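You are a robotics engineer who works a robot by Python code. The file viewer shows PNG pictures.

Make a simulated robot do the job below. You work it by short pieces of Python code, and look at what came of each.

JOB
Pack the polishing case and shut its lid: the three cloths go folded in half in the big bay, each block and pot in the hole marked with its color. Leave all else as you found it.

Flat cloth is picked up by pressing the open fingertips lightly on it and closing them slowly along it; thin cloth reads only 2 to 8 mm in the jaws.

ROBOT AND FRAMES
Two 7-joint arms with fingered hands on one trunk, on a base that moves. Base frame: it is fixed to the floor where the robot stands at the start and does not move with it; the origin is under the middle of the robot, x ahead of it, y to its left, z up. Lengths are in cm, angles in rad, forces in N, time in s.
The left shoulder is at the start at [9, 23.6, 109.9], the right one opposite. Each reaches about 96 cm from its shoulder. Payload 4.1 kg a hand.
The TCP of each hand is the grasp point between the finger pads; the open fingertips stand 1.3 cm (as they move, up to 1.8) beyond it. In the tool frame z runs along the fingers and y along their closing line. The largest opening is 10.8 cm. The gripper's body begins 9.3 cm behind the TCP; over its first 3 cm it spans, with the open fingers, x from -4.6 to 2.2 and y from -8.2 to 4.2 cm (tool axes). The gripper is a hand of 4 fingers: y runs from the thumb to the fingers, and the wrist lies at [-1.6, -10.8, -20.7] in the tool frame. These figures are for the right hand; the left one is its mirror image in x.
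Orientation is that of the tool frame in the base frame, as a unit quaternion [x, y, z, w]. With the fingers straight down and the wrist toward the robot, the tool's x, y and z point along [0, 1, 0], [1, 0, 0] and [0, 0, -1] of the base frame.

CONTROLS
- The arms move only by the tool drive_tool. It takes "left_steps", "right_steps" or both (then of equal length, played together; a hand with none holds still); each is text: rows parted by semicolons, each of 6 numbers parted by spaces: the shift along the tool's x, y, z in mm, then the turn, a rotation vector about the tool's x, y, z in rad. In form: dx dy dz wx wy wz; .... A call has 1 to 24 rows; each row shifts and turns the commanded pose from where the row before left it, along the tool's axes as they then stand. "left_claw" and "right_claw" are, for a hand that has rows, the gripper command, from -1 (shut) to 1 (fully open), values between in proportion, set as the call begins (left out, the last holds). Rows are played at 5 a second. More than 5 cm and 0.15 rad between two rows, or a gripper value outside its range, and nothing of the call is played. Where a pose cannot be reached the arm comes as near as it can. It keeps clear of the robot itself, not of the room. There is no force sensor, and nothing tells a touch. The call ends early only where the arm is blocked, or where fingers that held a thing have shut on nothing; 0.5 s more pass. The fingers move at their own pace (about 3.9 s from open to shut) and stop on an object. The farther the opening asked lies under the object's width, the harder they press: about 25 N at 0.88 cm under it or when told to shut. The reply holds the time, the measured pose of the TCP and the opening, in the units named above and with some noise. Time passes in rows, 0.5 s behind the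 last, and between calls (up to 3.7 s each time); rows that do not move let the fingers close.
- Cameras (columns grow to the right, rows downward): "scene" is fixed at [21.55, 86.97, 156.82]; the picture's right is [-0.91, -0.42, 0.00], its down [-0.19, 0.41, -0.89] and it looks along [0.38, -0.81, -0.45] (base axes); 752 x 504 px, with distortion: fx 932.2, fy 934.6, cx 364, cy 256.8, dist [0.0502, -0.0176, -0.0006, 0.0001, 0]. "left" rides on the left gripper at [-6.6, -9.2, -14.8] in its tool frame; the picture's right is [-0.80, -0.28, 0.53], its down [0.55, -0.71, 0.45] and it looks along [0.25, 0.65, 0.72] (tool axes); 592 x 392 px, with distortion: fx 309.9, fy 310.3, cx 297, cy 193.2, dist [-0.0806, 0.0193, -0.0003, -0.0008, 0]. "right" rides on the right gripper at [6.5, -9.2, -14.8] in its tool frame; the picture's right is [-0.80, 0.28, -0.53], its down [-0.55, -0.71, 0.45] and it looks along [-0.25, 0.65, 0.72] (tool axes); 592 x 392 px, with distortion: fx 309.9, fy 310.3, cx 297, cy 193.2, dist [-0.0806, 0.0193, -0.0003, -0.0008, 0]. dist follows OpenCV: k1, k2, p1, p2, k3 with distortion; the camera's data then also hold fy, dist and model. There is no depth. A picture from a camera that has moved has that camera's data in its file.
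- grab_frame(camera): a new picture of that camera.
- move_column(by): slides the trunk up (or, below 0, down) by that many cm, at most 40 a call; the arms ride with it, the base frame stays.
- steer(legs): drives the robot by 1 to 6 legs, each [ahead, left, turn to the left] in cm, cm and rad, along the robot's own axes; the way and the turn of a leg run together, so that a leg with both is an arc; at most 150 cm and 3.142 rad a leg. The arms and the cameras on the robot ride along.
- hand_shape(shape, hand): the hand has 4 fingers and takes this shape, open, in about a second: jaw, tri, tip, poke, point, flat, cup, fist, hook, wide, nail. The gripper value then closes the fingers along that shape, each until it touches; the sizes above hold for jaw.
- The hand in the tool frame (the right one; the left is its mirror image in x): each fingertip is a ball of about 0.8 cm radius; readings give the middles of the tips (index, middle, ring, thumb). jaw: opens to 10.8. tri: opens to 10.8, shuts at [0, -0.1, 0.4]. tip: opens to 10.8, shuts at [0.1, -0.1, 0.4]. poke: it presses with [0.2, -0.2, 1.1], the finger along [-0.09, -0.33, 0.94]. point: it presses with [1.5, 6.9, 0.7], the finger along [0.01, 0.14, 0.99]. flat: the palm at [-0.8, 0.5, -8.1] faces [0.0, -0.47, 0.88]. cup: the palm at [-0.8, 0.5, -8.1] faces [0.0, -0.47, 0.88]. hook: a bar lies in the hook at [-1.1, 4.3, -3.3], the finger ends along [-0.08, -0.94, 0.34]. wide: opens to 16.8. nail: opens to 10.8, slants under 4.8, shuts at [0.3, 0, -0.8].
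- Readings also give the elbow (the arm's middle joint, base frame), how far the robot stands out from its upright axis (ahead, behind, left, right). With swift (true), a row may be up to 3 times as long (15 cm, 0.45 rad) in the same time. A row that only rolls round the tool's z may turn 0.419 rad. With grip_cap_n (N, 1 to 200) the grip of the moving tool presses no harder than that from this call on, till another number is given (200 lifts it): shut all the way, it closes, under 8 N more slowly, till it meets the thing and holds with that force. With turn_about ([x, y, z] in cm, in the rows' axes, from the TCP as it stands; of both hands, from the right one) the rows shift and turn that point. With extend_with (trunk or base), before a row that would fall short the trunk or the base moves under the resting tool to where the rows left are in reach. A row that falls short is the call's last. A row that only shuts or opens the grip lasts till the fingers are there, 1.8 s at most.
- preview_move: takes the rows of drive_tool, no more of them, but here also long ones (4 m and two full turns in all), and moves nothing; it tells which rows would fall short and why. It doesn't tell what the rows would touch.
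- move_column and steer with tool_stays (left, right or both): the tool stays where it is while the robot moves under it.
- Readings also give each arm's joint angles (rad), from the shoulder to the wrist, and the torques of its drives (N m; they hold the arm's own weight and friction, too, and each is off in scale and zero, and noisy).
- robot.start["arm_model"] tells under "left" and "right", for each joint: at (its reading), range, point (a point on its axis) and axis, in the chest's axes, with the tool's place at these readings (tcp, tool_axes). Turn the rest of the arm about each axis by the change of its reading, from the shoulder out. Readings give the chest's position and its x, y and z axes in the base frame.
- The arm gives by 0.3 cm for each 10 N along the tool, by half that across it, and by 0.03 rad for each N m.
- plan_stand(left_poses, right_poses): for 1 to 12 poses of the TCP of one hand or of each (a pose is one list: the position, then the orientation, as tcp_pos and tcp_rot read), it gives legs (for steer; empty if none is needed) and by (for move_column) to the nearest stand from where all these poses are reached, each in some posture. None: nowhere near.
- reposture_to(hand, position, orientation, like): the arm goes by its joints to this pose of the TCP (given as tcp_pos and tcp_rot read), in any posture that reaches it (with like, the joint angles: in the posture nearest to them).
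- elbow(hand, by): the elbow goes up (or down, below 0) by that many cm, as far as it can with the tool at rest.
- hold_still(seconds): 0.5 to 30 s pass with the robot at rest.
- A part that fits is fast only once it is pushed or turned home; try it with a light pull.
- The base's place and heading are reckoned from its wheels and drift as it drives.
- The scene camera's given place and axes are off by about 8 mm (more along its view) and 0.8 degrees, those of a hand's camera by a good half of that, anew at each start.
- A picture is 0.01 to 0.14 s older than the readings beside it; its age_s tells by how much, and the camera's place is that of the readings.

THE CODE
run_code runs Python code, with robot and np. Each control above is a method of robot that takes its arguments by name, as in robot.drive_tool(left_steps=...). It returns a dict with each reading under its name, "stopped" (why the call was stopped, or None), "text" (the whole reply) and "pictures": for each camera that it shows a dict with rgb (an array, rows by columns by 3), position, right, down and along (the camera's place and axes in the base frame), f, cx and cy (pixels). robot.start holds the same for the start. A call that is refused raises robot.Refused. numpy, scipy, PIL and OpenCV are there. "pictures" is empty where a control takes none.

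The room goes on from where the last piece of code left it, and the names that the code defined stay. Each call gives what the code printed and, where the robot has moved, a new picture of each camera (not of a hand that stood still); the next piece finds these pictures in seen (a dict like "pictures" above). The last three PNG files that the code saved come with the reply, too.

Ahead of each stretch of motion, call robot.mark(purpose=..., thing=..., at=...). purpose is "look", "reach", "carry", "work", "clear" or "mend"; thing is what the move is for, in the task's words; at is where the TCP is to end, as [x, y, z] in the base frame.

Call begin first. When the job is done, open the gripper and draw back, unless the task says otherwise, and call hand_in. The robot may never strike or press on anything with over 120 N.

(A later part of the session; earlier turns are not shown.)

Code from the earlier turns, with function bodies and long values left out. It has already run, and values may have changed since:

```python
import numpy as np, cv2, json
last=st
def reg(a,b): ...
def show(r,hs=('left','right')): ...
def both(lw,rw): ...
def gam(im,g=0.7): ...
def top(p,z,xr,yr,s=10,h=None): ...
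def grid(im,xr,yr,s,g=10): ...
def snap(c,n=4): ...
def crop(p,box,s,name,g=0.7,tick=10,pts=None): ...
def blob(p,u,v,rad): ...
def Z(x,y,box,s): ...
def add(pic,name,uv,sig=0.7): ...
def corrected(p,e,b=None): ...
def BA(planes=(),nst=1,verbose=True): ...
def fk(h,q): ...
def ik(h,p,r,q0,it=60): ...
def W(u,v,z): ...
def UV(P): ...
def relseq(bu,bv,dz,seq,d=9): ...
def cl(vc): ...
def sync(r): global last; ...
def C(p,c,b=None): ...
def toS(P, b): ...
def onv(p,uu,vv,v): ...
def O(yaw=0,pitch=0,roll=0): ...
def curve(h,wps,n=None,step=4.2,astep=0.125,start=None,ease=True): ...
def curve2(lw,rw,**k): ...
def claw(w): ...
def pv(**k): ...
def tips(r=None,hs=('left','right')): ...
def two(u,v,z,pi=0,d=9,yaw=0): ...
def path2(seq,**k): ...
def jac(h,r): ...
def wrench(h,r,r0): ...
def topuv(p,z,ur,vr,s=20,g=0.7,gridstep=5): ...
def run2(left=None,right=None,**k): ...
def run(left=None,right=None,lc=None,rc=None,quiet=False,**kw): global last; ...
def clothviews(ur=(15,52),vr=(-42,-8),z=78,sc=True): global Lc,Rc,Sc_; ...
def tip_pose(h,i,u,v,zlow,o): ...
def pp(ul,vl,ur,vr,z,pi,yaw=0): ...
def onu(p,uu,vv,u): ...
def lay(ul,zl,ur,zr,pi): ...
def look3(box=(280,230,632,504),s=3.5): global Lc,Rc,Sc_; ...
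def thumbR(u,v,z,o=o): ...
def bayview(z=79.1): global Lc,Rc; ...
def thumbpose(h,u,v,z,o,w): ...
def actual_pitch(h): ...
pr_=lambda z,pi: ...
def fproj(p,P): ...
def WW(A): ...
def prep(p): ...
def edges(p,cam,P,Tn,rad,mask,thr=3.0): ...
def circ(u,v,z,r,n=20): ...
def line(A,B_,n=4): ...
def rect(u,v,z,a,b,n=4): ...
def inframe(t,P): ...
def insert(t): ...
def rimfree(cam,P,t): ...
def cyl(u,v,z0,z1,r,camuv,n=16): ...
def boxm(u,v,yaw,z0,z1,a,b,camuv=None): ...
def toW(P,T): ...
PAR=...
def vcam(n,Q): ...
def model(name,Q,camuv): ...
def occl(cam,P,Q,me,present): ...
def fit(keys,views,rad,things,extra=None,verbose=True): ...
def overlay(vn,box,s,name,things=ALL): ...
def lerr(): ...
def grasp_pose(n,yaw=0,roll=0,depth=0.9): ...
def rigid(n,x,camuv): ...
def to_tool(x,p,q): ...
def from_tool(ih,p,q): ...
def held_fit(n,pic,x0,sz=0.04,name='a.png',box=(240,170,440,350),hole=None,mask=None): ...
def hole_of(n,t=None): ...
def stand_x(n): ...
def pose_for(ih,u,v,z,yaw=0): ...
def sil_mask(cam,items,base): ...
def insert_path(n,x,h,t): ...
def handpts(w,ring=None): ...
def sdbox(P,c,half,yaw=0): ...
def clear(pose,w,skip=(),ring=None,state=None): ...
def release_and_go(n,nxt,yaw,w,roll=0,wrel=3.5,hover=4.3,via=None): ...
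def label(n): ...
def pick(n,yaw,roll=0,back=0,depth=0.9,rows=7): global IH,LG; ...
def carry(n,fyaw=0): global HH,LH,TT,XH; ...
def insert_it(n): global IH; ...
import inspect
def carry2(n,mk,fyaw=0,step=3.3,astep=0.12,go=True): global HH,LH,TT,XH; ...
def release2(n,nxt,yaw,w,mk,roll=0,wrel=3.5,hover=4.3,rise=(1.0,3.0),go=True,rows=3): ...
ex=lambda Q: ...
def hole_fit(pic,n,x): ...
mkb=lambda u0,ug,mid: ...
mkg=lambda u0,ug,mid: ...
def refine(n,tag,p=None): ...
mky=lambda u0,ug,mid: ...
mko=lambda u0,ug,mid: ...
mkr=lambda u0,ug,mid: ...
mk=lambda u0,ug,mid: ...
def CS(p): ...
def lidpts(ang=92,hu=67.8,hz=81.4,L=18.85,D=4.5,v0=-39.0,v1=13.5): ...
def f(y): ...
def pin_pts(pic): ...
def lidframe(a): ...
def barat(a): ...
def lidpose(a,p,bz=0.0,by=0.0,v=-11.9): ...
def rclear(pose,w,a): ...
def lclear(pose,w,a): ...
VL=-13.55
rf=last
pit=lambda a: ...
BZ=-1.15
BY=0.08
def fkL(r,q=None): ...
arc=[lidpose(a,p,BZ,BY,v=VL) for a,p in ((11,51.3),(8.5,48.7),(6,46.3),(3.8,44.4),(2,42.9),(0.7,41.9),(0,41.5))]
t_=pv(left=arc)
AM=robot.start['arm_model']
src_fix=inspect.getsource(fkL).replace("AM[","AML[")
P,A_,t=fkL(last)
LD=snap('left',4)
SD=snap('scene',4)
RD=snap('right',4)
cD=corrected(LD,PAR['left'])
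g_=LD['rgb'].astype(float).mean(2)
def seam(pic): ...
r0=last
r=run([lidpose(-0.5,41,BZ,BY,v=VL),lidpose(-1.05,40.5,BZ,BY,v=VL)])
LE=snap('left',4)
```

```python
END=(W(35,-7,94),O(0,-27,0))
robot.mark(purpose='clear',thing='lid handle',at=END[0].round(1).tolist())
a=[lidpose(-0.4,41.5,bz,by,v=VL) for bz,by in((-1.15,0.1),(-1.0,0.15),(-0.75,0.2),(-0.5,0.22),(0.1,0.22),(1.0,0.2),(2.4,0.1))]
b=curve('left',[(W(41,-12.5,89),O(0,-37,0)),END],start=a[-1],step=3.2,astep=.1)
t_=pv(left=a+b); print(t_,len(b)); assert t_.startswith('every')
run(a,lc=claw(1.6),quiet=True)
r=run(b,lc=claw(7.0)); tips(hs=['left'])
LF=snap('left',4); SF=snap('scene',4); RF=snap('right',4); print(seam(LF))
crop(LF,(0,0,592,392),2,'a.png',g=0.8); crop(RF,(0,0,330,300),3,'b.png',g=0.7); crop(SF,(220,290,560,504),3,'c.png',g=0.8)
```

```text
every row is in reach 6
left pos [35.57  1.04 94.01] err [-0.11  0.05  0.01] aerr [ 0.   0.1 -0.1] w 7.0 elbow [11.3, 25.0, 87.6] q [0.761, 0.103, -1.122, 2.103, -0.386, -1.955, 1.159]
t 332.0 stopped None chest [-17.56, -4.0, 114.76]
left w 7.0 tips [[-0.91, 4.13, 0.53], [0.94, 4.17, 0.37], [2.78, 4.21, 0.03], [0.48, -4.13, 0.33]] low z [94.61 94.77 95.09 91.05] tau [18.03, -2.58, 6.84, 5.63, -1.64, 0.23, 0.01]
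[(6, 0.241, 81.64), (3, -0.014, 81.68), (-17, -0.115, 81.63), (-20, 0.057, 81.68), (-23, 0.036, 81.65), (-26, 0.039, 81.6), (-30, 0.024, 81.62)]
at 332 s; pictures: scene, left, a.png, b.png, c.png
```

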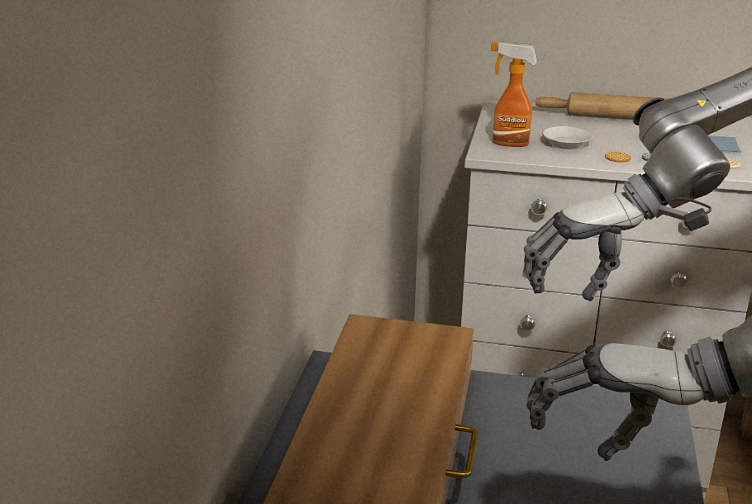

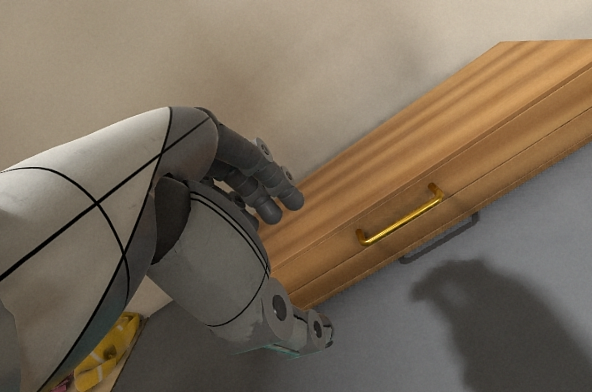

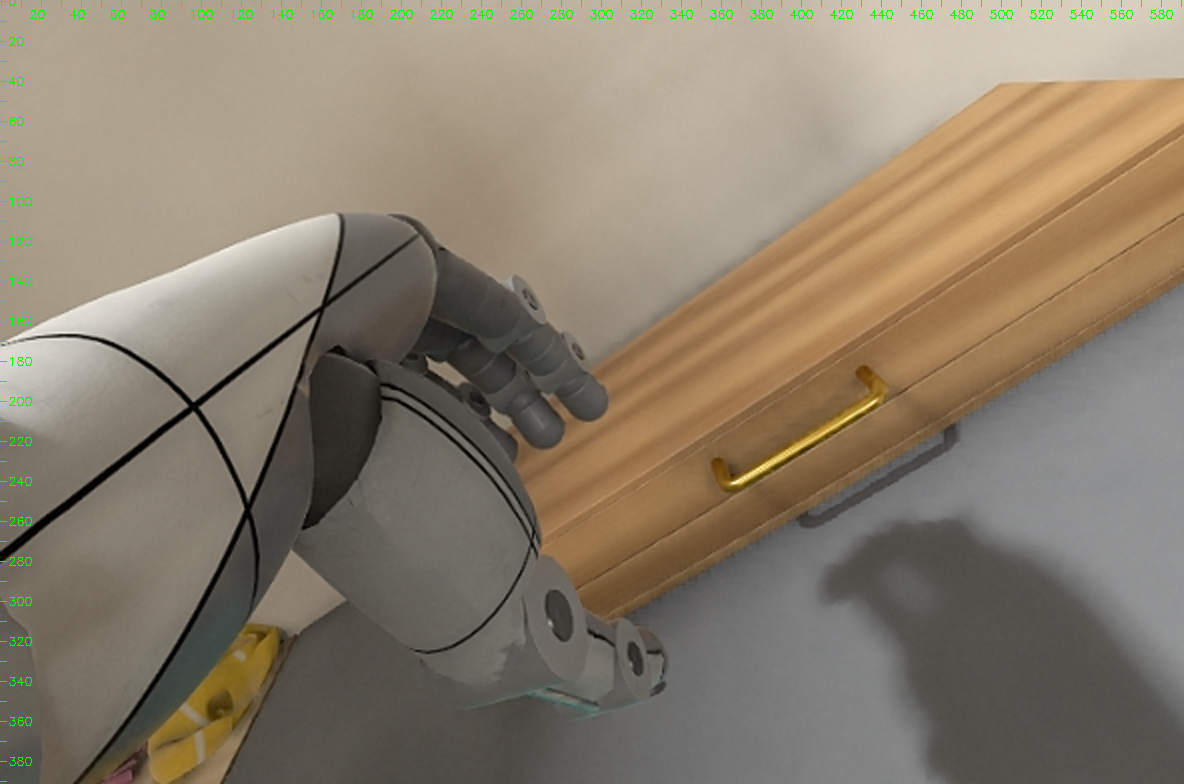

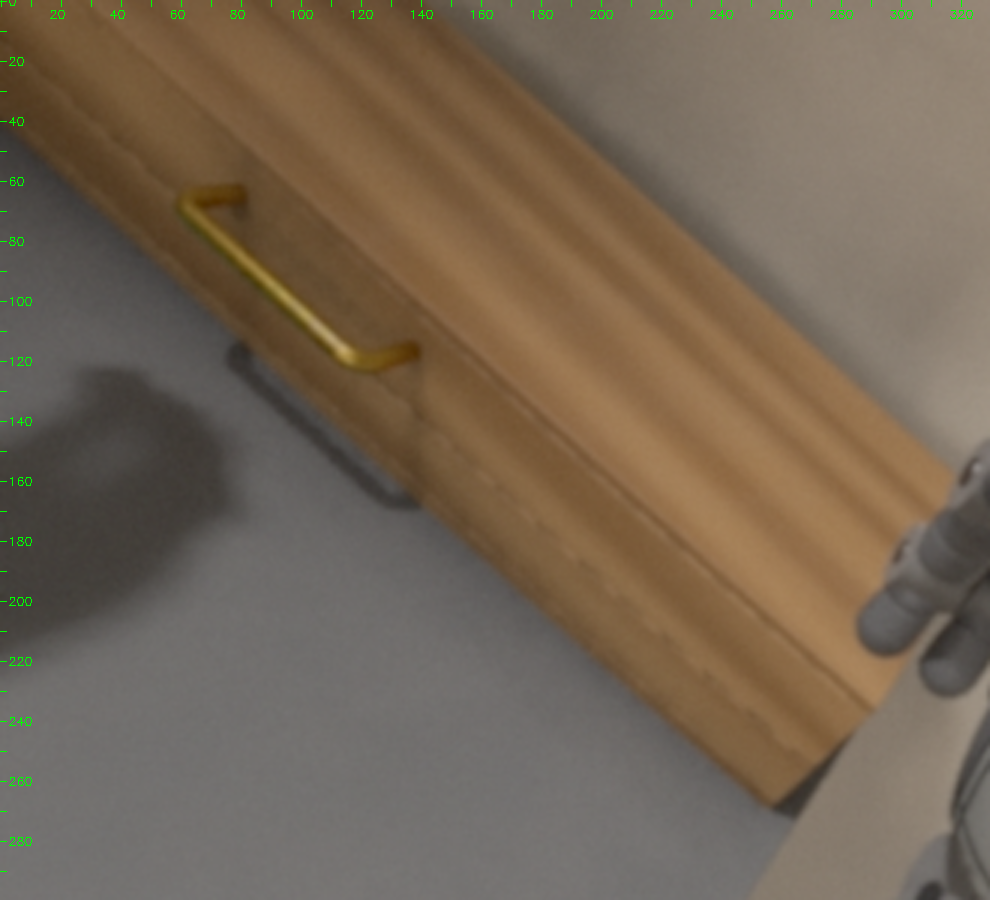

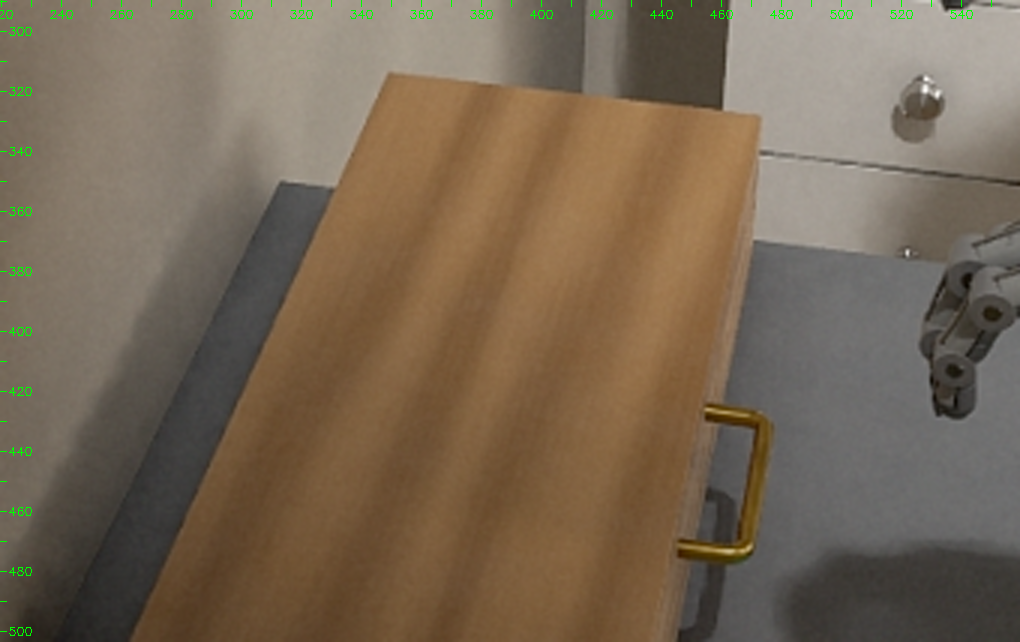

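Request:
hand_in()

```text
Handed in.
```

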